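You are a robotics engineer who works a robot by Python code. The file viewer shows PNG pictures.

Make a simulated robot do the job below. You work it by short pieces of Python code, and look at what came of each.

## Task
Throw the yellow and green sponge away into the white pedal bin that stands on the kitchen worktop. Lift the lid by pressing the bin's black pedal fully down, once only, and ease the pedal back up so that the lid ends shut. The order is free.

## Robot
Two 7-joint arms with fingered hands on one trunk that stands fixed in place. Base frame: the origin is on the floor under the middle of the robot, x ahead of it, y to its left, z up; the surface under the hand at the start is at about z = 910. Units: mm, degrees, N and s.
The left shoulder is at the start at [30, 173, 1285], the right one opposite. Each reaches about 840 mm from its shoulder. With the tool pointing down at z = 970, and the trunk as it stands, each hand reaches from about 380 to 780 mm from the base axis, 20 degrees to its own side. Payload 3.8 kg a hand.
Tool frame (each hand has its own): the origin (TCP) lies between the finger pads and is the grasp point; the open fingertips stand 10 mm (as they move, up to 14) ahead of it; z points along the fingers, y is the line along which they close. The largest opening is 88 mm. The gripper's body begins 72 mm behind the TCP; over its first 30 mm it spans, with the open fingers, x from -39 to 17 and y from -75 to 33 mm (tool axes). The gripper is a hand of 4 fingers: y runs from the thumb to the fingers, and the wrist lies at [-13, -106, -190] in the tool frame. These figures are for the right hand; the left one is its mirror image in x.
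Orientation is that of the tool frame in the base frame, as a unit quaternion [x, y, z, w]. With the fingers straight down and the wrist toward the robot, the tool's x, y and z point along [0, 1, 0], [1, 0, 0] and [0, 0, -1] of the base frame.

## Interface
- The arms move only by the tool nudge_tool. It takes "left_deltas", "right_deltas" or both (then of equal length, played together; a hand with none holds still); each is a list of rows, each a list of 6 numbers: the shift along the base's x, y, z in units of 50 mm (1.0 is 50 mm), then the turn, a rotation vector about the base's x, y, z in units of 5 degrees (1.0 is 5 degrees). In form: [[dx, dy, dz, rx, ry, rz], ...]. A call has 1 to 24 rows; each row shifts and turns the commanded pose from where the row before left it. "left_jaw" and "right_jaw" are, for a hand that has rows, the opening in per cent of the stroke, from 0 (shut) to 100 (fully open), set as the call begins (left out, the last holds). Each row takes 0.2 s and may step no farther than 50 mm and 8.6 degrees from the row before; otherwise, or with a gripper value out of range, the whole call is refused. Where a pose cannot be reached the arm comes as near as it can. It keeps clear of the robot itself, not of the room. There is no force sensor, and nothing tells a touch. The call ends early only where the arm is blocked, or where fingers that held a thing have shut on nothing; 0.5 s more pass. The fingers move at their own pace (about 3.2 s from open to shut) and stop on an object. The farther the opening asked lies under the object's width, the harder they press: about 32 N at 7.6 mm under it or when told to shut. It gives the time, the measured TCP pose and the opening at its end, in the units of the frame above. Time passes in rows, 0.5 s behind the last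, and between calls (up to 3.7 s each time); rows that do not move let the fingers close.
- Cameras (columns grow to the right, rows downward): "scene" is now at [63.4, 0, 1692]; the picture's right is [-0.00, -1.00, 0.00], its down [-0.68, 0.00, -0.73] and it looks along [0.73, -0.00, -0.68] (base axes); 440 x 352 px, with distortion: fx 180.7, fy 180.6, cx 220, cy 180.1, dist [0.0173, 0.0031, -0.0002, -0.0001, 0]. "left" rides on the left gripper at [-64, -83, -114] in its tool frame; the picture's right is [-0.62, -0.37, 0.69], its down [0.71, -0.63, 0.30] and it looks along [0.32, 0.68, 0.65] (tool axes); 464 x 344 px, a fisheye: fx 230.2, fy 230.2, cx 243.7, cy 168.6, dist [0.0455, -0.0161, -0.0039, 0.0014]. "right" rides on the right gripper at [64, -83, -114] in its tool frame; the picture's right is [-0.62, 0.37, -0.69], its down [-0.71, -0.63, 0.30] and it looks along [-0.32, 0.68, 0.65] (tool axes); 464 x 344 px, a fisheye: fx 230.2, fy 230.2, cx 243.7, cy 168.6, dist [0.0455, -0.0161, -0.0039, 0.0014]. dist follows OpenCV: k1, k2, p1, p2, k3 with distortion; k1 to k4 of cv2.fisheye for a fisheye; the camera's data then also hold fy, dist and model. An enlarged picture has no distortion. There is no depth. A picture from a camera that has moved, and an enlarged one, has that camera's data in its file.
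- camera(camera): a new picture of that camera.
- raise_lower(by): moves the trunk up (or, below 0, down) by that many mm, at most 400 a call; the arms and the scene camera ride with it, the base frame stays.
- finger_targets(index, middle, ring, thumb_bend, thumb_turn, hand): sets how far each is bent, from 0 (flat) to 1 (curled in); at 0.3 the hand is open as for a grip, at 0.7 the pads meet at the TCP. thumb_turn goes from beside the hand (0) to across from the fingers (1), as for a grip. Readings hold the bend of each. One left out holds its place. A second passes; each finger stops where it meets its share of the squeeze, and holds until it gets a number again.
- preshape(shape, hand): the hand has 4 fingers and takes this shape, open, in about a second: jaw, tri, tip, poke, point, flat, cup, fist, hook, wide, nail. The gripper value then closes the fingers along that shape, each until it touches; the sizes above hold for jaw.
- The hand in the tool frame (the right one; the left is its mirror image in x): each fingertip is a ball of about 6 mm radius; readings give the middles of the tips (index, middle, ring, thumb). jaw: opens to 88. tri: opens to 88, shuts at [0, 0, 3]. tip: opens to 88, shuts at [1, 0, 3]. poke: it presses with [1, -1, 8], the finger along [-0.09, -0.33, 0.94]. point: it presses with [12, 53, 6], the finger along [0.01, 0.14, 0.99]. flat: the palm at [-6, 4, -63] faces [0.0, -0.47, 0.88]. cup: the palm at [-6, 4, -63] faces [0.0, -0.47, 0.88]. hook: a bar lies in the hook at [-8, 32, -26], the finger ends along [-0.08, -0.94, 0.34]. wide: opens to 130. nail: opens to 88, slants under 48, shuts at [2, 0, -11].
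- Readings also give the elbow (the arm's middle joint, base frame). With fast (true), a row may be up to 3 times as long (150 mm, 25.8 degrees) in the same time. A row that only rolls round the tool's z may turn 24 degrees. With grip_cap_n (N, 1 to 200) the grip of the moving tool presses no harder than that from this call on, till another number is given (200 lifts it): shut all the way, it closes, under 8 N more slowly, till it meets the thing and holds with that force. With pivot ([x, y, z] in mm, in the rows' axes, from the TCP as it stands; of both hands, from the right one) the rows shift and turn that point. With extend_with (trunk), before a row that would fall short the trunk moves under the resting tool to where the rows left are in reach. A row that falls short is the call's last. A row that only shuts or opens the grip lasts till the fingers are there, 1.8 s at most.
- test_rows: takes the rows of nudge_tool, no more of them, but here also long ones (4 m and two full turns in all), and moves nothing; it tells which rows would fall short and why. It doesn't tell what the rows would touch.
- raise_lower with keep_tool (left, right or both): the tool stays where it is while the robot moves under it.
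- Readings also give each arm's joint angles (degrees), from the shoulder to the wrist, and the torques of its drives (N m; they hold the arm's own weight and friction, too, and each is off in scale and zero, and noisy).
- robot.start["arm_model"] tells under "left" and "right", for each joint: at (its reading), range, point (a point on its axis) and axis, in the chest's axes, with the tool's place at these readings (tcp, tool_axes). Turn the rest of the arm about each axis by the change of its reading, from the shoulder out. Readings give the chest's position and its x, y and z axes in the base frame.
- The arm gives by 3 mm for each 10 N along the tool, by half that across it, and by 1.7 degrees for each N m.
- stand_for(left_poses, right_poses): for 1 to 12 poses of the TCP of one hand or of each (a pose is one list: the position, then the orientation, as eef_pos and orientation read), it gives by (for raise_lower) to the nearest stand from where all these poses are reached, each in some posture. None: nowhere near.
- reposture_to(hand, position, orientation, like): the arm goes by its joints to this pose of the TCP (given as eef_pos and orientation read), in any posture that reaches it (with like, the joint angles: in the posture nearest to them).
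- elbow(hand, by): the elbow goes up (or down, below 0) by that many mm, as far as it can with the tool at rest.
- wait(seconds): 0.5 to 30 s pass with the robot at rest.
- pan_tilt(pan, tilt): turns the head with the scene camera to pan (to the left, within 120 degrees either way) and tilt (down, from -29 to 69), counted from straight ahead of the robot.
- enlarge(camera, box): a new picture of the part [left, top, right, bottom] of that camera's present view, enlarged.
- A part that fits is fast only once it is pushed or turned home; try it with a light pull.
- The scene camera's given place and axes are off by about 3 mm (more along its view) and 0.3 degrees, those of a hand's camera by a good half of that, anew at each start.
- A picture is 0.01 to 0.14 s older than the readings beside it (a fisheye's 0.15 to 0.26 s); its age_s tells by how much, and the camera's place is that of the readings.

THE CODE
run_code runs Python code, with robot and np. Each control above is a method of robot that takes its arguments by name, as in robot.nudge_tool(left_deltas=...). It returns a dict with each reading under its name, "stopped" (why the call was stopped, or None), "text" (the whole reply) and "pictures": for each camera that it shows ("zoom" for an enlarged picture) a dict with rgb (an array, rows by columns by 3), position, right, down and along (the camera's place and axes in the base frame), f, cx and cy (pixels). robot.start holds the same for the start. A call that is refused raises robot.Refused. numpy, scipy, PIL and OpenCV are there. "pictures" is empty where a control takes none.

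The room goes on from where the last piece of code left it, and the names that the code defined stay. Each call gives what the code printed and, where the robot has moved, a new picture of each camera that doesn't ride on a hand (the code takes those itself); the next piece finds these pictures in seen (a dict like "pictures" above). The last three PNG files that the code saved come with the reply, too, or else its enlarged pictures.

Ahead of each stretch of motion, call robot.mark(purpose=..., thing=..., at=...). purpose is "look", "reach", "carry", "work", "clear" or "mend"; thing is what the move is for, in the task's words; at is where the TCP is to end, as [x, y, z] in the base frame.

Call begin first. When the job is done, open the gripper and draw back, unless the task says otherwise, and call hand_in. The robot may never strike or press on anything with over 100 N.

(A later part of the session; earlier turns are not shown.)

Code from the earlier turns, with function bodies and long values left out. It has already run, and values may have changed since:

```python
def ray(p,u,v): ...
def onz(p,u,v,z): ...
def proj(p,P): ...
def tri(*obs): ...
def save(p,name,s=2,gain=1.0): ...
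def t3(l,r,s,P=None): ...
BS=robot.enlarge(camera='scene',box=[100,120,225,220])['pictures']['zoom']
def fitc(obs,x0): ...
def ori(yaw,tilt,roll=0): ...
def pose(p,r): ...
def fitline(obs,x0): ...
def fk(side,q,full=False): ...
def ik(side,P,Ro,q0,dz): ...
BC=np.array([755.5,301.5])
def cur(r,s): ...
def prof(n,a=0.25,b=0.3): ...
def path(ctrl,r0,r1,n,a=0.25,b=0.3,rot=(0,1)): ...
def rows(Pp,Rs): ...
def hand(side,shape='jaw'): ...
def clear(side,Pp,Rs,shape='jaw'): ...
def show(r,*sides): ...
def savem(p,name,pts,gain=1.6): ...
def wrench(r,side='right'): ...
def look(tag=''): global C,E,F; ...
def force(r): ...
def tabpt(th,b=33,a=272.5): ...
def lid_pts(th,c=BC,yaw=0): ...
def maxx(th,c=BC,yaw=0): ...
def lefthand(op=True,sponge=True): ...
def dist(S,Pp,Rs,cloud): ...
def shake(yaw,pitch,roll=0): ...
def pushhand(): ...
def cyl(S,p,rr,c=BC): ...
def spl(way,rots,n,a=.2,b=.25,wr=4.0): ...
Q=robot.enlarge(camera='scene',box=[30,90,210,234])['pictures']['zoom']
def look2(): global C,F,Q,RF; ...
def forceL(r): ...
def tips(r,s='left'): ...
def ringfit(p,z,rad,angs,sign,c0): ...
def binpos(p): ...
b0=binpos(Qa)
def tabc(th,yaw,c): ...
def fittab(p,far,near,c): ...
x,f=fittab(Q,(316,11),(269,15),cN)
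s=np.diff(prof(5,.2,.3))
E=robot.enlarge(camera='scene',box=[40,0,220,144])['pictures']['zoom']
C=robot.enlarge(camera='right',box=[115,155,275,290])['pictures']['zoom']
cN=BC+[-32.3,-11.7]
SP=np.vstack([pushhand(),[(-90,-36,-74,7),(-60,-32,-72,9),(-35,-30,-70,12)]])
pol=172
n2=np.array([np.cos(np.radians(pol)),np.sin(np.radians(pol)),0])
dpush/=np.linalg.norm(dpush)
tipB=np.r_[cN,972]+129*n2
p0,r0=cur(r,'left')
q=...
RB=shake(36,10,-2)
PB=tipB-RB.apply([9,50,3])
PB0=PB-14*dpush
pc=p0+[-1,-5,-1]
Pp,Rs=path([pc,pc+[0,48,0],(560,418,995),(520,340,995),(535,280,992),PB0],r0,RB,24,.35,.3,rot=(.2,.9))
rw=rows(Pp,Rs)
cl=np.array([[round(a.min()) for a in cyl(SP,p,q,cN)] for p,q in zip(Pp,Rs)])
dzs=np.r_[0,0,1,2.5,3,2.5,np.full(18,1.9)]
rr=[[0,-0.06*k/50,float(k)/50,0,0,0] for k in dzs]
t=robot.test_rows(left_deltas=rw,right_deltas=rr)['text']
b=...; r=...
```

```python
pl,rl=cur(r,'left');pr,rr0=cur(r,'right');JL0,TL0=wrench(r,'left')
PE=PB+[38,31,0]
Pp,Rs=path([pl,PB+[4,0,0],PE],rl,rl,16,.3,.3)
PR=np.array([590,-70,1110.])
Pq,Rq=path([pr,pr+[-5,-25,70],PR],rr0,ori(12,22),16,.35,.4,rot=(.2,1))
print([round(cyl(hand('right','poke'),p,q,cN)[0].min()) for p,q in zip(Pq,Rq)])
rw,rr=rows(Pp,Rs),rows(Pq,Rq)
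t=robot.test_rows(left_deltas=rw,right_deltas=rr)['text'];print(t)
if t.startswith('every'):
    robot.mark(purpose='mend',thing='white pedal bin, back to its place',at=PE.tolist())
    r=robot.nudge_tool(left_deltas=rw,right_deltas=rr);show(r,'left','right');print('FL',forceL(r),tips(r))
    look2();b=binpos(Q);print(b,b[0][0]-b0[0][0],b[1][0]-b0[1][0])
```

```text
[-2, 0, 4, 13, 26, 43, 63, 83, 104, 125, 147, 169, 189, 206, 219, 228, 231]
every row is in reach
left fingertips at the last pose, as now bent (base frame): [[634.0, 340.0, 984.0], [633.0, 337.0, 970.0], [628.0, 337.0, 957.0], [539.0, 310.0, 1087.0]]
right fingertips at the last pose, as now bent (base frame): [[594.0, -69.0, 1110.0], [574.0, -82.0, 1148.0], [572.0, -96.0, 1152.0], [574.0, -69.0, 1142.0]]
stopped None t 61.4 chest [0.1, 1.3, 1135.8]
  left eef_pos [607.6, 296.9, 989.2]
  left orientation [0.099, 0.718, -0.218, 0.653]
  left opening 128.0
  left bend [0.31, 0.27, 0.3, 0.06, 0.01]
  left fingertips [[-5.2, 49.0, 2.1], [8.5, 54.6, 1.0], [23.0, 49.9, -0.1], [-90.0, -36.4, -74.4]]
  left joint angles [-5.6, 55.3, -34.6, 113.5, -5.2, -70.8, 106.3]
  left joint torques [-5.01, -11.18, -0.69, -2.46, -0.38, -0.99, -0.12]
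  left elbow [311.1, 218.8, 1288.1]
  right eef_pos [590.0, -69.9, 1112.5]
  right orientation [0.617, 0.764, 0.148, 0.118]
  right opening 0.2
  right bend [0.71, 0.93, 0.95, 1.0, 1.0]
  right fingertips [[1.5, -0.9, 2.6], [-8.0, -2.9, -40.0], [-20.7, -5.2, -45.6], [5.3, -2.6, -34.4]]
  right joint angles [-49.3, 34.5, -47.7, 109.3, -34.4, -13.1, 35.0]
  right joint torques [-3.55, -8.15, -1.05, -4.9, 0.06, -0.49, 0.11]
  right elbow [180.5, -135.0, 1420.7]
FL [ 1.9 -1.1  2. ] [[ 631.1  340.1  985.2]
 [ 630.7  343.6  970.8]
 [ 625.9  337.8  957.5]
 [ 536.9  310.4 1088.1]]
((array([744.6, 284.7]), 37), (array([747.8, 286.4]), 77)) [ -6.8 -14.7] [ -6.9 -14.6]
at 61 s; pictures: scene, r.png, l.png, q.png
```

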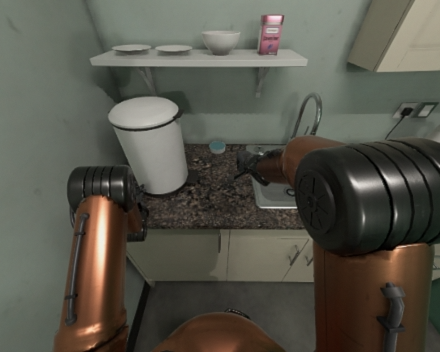

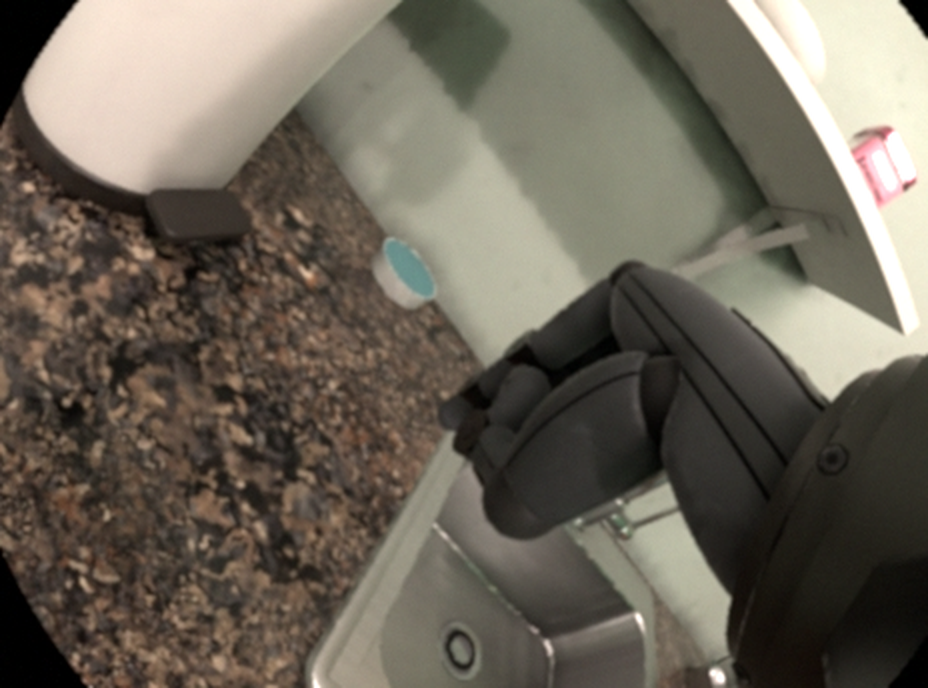

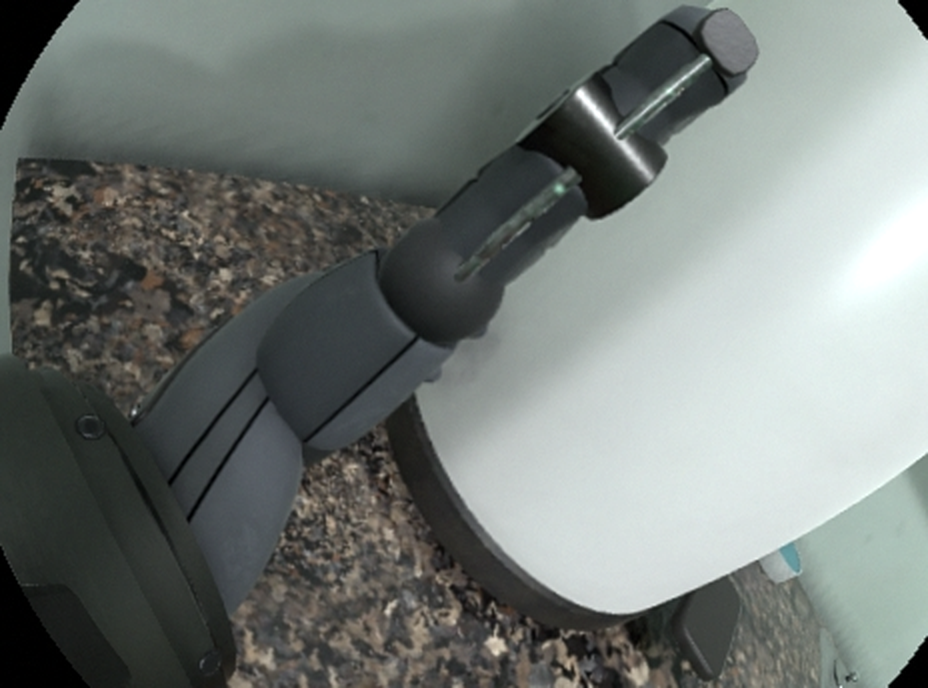

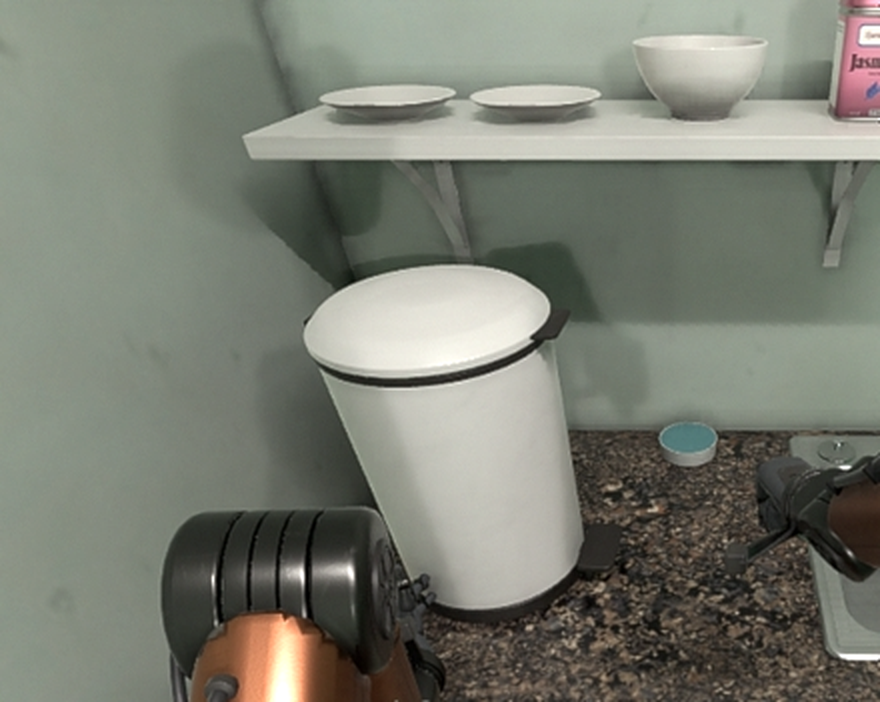

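```python
pl,rl=cur(r,'left')
PF=np.array([505,320,1080.])
Pp,Rs=path([pl,pl+[-60,15,10],PF],rl,shake(28,14,10),9,.4,.4)
rw=rows(Pp,Rs);print([round(cyl(SP,p,q,BC+[-7,-15])[0].min()) for p,q in zip(Pp,Rs)])
t=robot.test_rows(left_deltas=rw)['text'];print(t)
if t.startswith('every'):
    robot.mark(purpose='clear',thing='white pedal bin',at=PF.tolist())
    r=robot.nudge_tool(left_deltas=rw,left_jaw=100)
    robot.mark(purpose='clear',thing="bin's black pedal",at=PR.tolist())
    r=robot.preshape(shape='jaw',hand='right');show(r,'left','right')
    look2();b=binpos(Q);print(b,b[0][0]-b0[0][0],b[1][0]-b0[1][0])
    V=robot.enlarge(camera='scene',box=[90,90,230,202])['pictures']['zoom'];save(V,'q.png',2,1.3)
```

```text
[-1, 4, 16, 33, 49, 64, 77, 87, 93, 95]
every row is in reach
left fingertips at the last pose, as now bent (base frame): [[537.0, 357.0, 1077.0], [536.0, 363.0, 1064.0], [528.0, 361.0, 1051.0], [456.0, 328.0, 1190.0]]
stopped None t 64.6 chest [0.2, 1.4, 1135.3]
  left eef_pos [505.1, 318.6, 1078.8]
  left orientation [0.197, 0.769, -0.232, 0.563]
  left opening 83.4
  left bend [0.3, 0.3, 0.3, 0.28, 0.97]
  left fingertips [[-5.2, 49.0, 2.1], [9.7, 50.0, 3.8], [23.0, 49.9, -0.1], [0.1, -50.9, 1.2]]
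  left joint angles [-14.3, 26.5, -52.2, 132.9, -35.8, -59.7, 101.7]
  left joint torques [-2.47, -5.71, -1.11, -2.78, 0.21, -0.9, -0.06]
  left elbow [194.2, 257.6, 1402.3]
  right eef_pos [590.3, -70.2, 1112.3]
  right orientation [0.617, 0.764, 0.147, 0.118]
  right opening 81.2
  right bend [0.32, 0.33, 0.36, 0.33, 0.98]
  right fingertips [[4.7, 47.2, 3.5], [-9.3, 46.6, 4.2], [-22.7, 44.4, 1.3], [-0.1, -47.2, 1.8]]
  right joint angles [-49.2, 34.3, -47.6, 109.2, -34.5, -12.9, 35.0]
  right joint torques [-4.1, -8.53, -1.14, -4.65, 0.1, -0.61, 0.08]
  right elbow [182.3, -133.3, 1421.7]
((array([744.8, 284.4]), 40), (array([747.9, 285.9]), 76)) [ -6.6 -15. ] [ -6.7 -15.1]
at 68 s; pictures: scene, r.png, l.png, q.png
```

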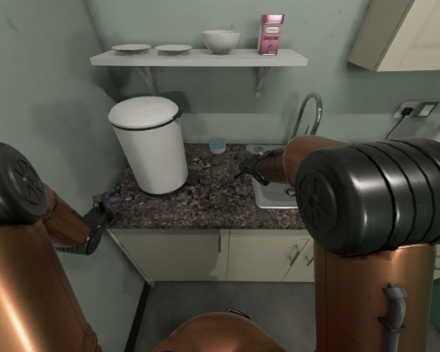

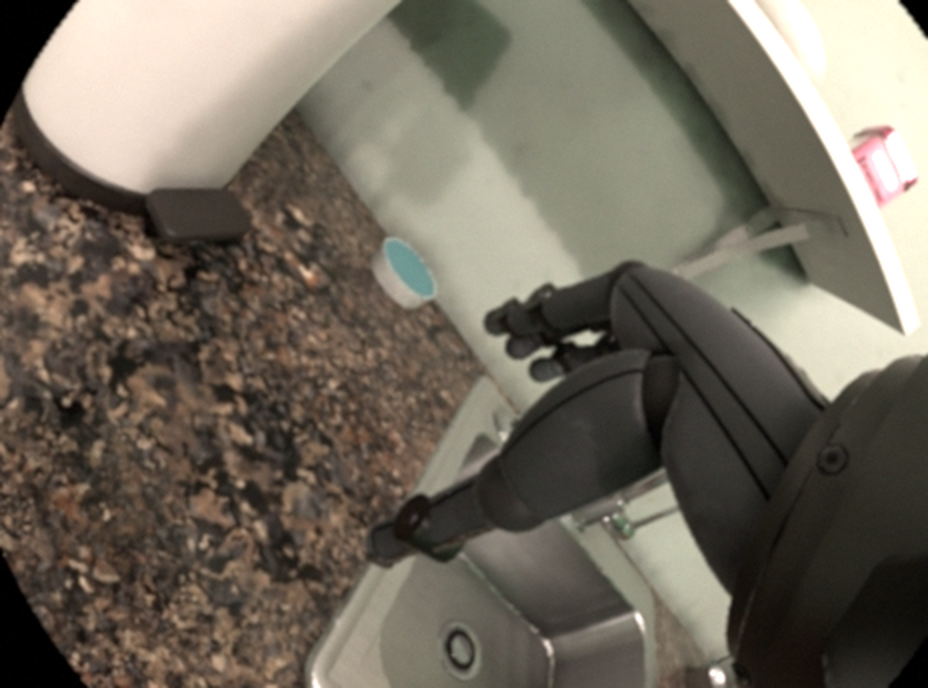

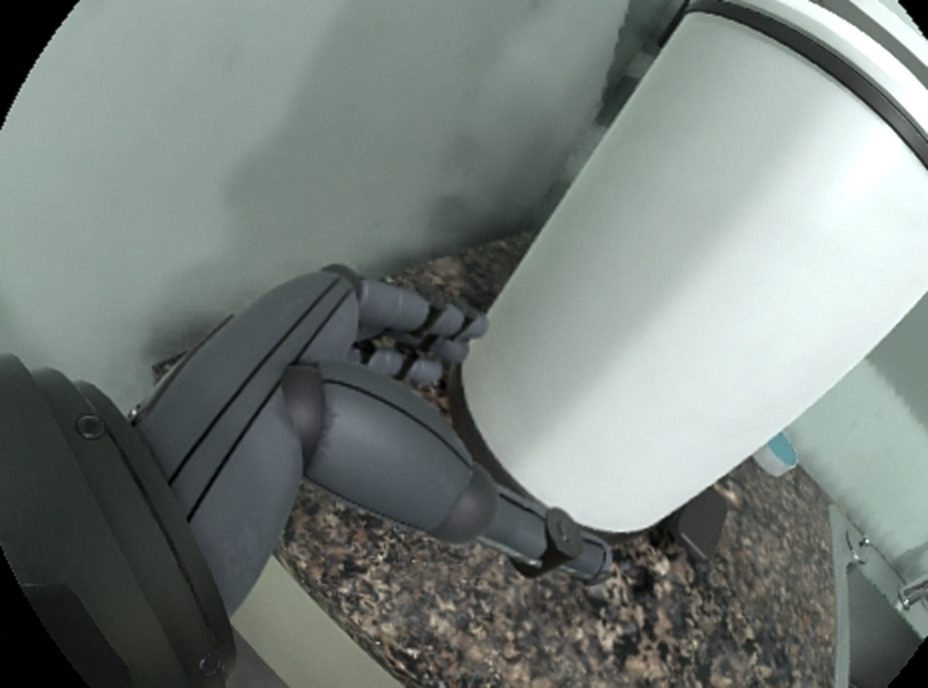

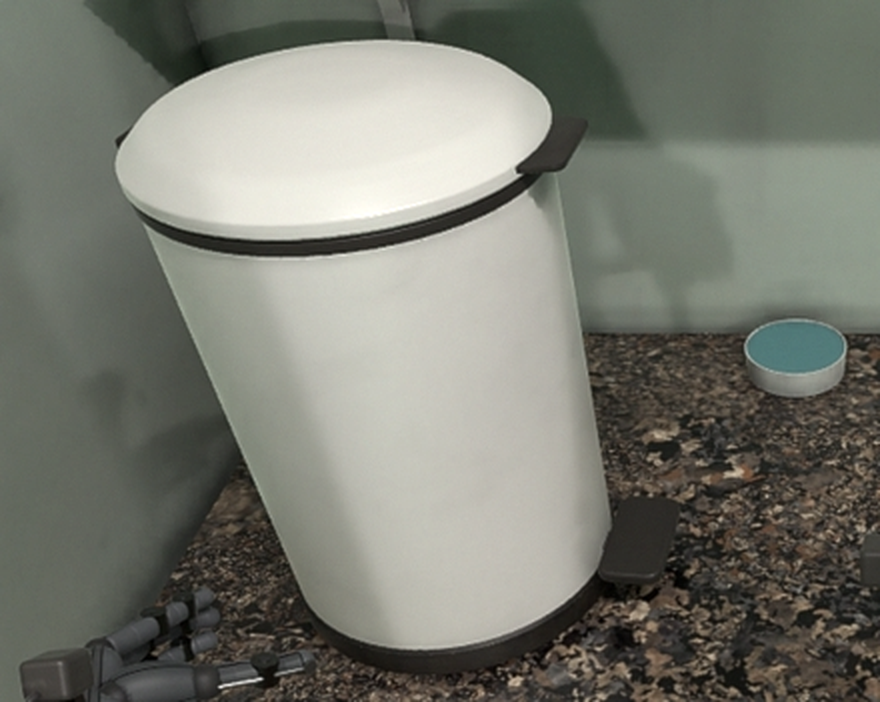

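```python
print('start',fittab(BS,(599,176),(551,241),BC))
print('end',fittab(V,(589,118),(561,171),BC+[-6.7,-15]))
```

```text
start (array([ 0.1, -0. ]), array([-2.6,  3.9,  1. , -3.6]))
end (array([0.3, 9.4]), array([-0.1,  4.4, -0.1, -4.2]))
at 68 s; pictures: none, as the robot has not moved
```

Request:
hand_in()

```text
Handed in.
```

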